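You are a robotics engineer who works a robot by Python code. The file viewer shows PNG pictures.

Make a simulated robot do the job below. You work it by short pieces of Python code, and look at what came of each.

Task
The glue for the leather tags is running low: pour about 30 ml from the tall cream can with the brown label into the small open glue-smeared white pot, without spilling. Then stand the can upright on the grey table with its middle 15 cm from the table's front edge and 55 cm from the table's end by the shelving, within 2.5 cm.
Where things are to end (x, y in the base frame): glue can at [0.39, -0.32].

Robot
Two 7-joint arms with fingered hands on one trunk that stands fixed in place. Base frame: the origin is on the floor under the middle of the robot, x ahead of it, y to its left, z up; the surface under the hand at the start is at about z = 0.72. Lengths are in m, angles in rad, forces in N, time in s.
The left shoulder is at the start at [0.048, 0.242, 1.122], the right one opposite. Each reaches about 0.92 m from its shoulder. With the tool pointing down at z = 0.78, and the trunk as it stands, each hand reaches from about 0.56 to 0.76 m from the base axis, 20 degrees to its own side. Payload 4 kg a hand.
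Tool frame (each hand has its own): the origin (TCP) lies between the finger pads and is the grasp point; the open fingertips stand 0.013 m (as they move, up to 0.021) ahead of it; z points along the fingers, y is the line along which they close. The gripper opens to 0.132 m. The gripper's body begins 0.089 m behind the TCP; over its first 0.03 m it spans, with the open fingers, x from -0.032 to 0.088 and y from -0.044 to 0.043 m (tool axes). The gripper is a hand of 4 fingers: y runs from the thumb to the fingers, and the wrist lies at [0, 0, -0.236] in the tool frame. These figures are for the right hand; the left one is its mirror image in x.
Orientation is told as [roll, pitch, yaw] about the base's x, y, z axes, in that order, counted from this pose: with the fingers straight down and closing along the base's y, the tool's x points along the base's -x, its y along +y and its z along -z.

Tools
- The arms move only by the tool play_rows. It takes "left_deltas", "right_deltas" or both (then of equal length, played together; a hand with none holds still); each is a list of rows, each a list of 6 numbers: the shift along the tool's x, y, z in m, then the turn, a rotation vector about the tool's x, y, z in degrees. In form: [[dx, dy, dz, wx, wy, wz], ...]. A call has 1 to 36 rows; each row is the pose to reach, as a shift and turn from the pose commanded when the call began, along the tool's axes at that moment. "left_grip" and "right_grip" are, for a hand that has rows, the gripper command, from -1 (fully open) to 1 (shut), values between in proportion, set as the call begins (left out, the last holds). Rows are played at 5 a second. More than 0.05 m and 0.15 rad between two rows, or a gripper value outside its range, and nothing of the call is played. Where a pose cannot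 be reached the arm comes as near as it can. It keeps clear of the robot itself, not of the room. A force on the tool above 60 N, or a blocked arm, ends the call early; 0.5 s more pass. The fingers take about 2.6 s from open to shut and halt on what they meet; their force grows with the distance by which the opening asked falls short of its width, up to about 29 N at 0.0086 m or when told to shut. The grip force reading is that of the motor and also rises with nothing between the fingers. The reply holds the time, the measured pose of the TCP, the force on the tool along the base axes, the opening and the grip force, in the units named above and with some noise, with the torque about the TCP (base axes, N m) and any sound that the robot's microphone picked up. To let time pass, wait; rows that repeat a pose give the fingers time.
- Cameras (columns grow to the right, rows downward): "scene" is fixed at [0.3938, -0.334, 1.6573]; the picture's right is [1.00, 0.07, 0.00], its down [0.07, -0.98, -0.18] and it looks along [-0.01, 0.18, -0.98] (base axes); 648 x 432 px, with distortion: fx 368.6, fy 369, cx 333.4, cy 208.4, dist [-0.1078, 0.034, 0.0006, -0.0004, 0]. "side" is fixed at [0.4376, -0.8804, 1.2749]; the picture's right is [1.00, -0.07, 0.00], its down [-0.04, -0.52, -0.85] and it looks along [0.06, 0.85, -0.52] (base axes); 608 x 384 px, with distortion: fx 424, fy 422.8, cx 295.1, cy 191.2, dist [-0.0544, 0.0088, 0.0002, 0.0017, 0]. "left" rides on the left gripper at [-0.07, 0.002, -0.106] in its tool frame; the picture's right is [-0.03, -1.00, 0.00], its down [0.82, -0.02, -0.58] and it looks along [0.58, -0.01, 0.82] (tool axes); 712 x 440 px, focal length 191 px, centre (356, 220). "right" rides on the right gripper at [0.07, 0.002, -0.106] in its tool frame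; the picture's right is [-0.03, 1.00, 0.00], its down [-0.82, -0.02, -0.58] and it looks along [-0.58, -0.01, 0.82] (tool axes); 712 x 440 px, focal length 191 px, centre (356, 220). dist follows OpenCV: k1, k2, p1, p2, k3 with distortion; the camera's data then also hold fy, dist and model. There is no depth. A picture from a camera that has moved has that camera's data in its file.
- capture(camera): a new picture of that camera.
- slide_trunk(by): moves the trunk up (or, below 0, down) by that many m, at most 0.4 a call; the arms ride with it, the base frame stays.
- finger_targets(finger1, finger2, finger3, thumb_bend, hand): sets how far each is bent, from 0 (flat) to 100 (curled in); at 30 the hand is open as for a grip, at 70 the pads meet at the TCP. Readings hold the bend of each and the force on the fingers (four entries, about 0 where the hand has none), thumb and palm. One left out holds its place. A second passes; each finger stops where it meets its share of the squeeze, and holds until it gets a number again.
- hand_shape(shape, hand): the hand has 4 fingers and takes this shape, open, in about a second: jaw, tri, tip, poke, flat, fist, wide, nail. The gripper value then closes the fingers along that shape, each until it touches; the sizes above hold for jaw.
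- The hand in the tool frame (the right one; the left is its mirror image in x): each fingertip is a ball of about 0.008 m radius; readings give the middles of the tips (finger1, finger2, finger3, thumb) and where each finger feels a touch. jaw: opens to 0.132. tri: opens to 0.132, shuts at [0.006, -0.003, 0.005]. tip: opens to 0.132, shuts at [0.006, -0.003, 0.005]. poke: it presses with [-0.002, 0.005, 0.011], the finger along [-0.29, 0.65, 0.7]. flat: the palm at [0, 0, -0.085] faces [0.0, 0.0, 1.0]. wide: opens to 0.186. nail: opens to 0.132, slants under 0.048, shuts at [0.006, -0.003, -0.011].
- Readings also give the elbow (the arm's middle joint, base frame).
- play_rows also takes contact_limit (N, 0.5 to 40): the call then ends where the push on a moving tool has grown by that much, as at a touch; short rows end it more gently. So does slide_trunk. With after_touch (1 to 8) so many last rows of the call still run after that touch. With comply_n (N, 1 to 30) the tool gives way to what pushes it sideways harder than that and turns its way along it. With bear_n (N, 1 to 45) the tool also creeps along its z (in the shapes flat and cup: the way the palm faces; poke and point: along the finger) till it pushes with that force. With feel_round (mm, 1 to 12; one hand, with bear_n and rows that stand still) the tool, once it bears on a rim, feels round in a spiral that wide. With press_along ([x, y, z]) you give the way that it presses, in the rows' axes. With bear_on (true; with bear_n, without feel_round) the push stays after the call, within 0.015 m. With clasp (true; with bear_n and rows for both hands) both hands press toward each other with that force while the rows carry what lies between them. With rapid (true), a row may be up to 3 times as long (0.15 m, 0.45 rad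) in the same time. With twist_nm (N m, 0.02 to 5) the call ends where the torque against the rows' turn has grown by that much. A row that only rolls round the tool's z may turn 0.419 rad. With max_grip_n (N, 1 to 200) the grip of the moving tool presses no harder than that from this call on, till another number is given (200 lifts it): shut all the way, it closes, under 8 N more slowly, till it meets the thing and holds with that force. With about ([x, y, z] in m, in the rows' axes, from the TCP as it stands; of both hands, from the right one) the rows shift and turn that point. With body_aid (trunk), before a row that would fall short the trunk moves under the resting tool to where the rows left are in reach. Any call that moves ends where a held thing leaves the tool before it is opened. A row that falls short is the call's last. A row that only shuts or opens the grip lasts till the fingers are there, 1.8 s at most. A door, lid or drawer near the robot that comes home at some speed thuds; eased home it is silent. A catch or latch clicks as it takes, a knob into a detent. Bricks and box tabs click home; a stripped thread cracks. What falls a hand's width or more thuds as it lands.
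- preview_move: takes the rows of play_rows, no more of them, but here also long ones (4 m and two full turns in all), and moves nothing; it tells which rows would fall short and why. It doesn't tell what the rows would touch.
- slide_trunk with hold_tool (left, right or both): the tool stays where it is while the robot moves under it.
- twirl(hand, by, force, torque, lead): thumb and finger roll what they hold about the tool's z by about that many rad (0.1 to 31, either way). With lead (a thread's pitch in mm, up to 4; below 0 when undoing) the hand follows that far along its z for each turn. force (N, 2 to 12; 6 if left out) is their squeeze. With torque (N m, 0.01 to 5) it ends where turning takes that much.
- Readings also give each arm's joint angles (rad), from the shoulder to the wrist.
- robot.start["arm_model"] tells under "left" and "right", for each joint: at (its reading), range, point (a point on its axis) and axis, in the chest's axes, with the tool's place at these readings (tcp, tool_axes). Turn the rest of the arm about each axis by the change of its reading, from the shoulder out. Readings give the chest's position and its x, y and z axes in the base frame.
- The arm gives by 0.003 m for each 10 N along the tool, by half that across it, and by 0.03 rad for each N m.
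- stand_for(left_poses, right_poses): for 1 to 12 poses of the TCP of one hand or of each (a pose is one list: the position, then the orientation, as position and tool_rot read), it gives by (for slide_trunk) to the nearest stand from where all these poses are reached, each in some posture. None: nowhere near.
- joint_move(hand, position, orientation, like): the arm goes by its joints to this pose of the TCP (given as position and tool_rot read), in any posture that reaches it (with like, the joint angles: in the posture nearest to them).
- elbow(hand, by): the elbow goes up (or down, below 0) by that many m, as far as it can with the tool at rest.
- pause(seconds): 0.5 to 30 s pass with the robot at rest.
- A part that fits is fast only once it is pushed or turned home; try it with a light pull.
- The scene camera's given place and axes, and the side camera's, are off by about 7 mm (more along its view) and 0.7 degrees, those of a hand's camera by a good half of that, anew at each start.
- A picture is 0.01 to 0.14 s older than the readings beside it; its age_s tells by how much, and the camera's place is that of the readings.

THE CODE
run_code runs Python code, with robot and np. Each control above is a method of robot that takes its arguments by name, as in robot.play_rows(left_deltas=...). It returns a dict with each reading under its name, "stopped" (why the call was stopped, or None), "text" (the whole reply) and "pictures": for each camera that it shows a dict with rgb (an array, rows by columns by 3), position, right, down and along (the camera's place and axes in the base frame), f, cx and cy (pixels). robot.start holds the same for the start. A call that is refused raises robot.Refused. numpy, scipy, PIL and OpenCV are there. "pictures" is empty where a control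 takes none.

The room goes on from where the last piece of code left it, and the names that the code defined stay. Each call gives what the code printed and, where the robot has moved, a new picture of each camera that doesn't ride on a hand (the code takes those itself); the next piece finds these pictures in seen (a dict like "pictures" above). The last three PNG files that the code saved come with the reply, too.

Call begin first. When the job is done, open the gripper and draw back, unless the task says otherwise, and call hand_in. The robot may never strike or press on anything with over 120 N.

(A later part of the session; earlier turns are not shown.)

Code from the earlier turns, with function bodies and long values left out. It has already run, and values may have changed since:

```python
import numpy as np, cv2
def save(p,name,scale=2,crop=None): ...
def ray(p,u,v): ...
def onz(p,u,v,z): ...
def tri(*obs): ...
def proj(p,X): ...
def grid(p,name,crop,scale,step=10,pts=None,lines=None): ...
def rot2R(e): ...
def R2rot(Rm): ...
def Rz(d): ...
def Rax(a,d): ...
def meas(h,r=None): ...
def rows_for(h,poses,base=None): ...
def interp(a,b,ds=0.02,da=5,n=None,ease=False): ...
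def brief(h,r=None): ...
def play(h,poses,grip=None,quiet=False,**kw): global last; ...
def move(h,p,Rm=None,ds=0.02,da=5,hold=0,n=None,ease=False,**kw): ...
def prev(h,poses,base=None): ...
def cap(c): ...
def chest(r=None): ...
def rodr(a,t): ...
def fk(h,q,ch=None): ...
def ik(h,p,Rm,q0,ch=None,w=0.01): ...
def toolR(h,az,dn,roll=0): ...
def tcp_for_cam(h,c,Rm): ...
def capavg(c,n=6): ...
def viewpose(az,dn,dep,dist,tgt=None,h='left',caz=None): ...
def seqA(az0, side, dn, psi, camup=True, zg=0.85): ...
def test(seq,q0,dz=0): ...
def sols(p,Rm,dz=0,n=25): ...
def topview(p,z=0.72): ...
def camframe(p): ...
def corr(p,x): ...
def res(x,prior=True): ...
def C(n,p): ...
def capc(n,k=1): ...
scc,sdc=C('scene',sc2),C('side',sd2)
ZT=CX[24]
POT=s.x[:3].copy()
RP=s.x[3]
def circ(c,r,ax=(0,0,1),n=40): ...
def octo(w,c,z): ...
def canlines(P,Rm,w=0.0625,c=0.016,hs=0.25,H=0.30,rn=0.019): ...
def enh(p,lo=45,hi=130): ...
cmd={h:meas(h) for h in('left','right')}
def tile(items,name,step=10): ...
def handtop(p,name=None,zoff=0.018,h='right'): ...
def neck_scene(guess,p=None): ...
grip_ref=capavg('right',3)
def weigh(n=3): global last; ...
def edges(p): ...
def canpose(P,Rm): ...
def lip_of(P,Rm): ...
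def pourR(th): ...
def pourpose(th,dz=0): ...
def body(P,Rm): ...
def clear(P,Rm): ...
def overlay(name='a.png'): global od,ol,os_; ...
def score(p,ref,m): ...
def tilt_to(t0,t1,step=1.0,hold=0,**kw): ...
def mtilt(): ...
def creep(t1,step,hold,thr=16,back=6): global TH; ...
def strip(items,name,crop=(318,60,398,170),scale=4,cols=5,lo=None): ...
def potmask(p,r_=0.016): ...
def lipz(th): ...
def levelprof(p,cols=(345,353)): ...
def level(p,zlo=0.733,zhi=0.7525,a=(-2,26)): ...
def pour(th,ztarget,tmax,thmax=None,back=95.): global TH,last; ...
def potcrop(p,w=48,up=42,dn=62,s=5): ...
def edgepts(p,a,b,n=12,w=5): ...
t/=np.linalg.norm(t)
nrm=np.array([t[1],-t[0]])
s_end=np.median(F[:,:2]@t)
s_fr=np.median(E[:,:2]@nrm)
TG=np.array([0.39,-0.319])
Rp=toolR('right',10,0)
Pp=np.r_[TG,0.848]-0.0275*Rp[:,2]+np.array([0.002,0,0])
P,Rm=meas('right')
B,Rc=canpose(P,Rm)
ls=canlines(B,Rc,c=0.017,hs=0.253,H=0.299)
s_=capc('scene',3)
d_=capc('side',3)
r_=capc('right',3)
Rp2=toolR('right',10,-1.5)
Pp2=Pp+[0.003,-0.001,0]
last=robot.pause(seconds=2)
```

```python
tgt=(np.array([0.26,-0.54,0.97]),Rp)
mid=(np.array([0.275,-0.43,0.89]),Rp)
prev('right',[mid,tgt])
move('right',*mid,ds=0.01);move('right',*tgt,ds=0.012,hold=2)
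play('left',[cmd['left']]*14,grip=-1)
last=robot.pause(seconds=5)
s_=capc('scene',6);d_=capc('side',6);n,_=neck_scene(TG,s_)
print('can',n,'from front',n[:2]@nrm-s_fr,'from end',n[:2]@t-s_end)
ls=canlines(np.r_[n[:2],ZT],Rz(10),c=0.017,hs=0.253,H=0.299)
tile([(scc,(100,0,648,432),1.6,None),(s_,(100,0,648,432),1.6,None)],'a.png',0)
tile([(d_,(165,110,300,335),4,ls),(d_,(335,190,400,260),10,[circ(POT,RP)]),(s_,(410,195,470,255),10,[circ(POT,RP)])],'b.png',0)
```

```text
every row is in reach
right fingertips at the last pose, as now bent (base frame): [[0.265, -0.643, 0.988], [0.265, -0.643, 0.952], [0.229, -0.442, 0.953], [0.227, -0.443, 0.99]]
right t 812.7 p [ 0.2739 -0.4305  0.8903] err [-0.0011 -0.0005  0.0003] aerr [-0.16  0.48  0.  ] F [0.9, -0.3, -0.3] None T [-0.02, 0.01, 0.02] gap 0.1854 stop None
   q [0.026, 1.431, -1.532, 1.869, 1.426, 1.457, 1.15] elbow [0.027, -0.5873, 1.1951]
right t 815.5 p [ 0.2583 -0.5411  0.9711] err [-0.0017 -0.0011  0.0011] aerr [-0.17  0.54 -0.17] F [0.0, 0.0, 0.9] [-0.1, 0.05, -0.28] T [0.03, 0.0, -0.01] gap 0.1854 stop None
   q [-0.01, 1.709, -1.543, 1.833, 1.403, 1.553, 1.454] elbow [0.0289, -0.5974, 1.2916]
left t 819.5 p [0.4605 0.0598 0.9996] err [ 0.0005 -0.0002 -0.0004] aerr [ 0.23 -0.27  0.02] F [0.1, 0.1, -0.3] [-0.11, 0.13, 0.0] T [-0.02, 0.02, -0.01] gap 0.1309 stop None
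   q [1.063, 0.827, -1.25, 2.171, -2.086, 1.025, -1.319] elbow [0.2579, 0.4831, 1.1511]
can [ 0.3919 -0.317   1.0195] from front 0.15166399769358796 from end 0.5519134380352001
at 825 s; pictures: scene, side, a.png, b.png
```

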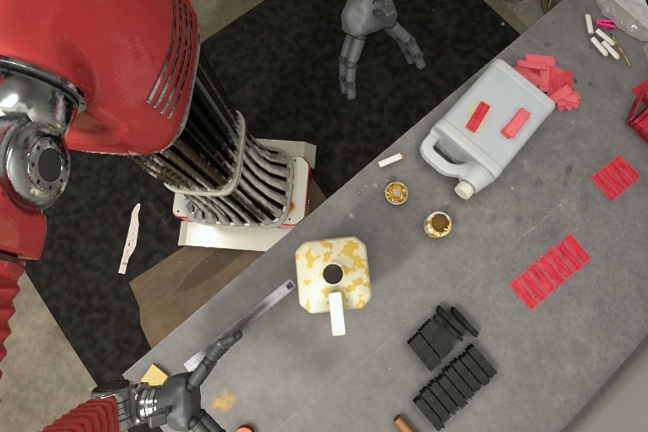

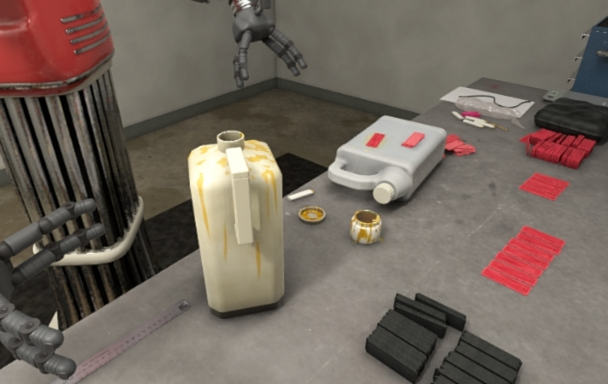

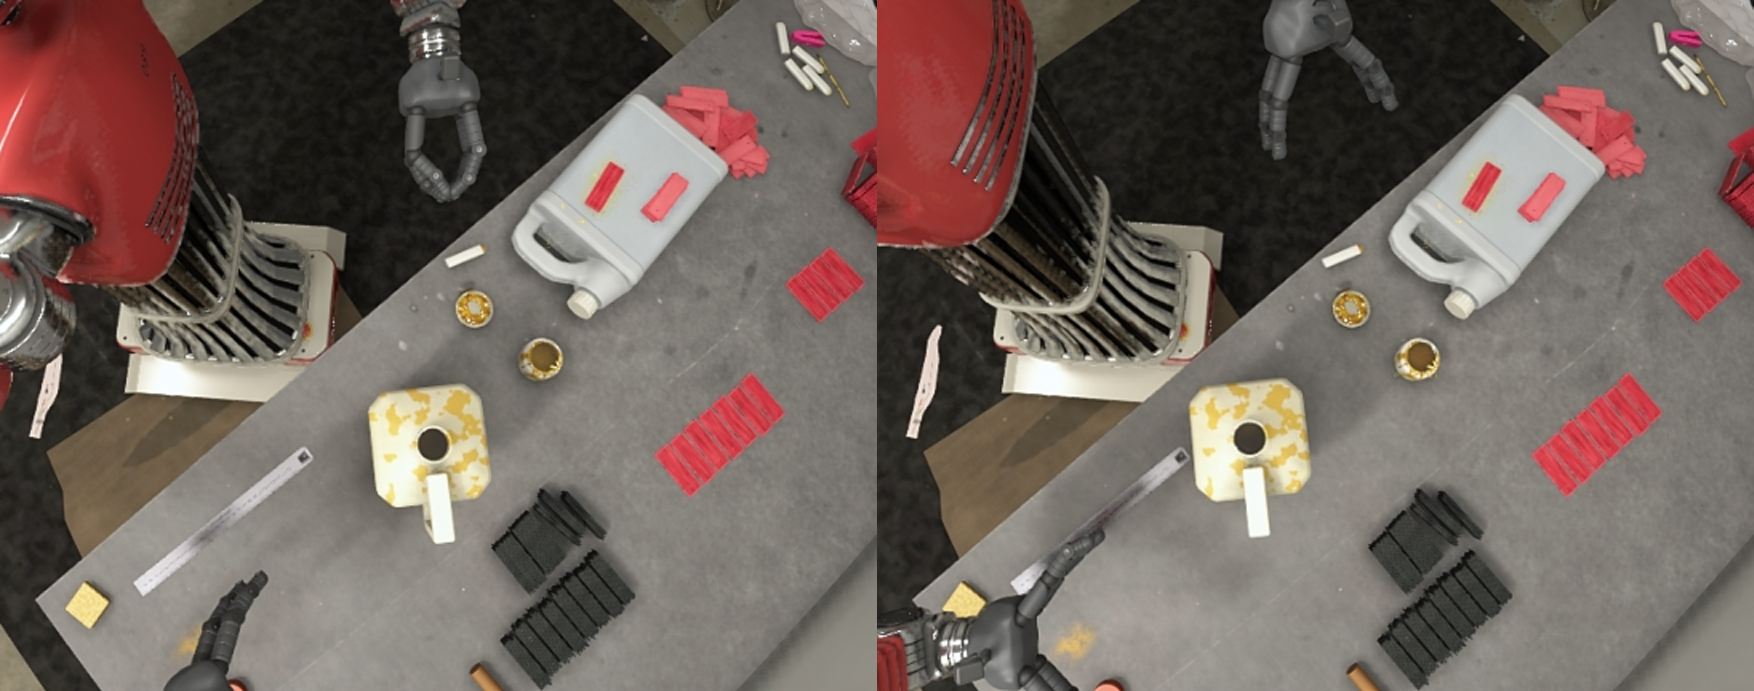

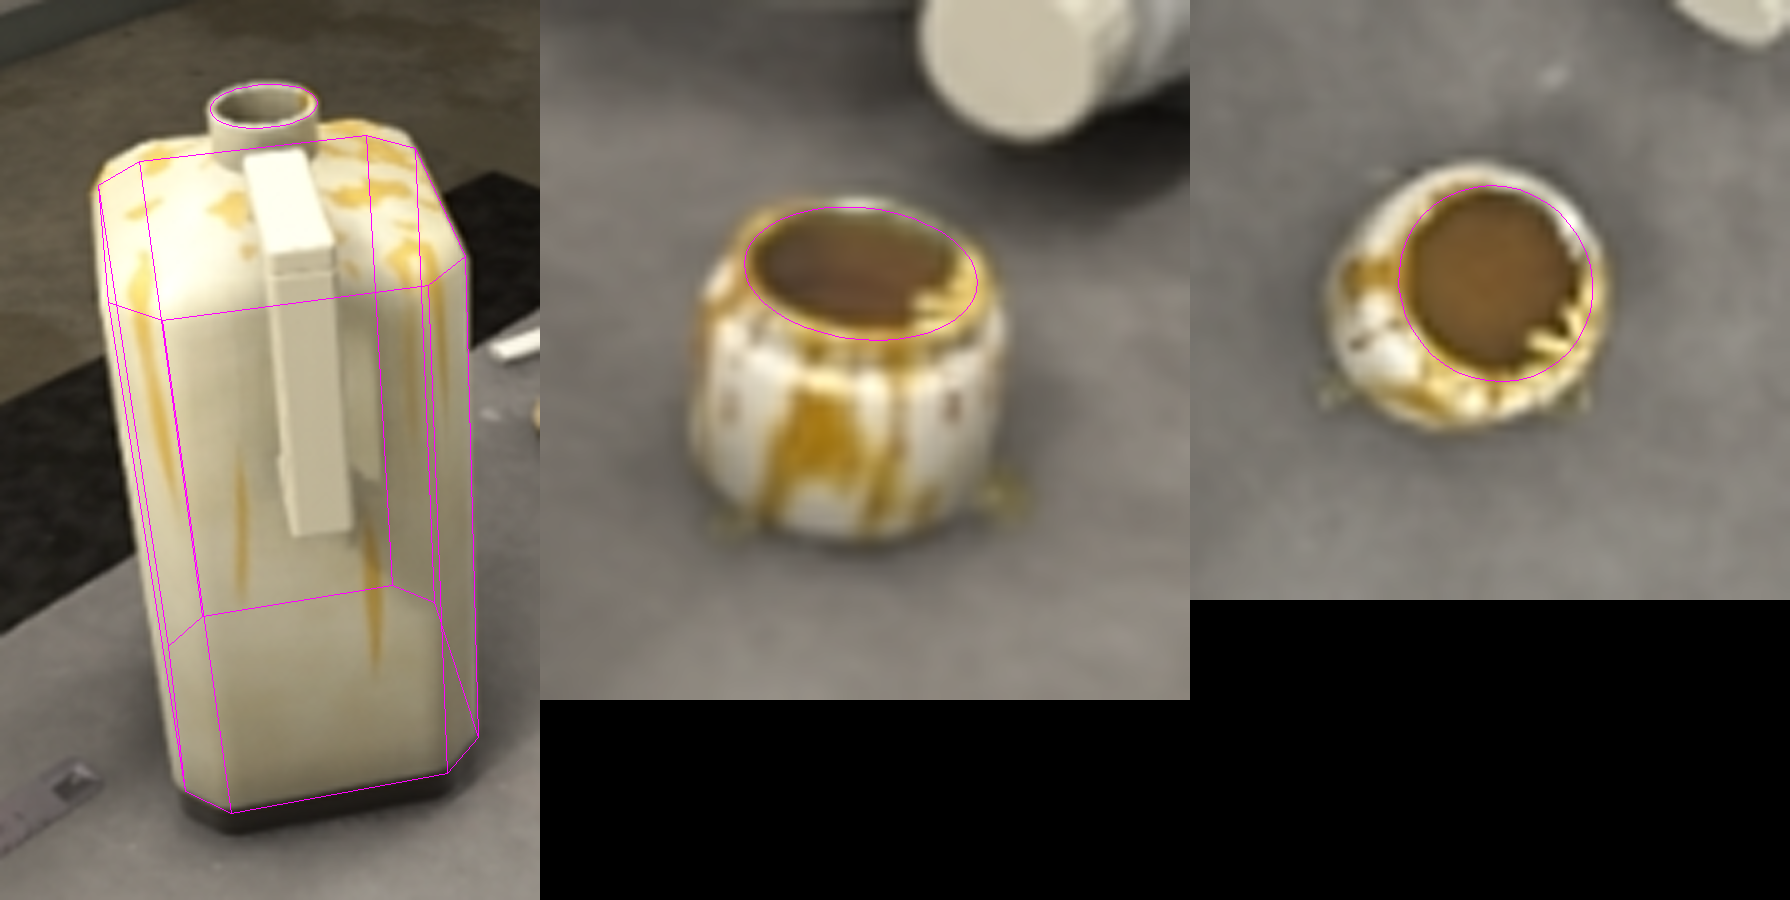

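Request:
hand_in()

```text
Handed in.
```

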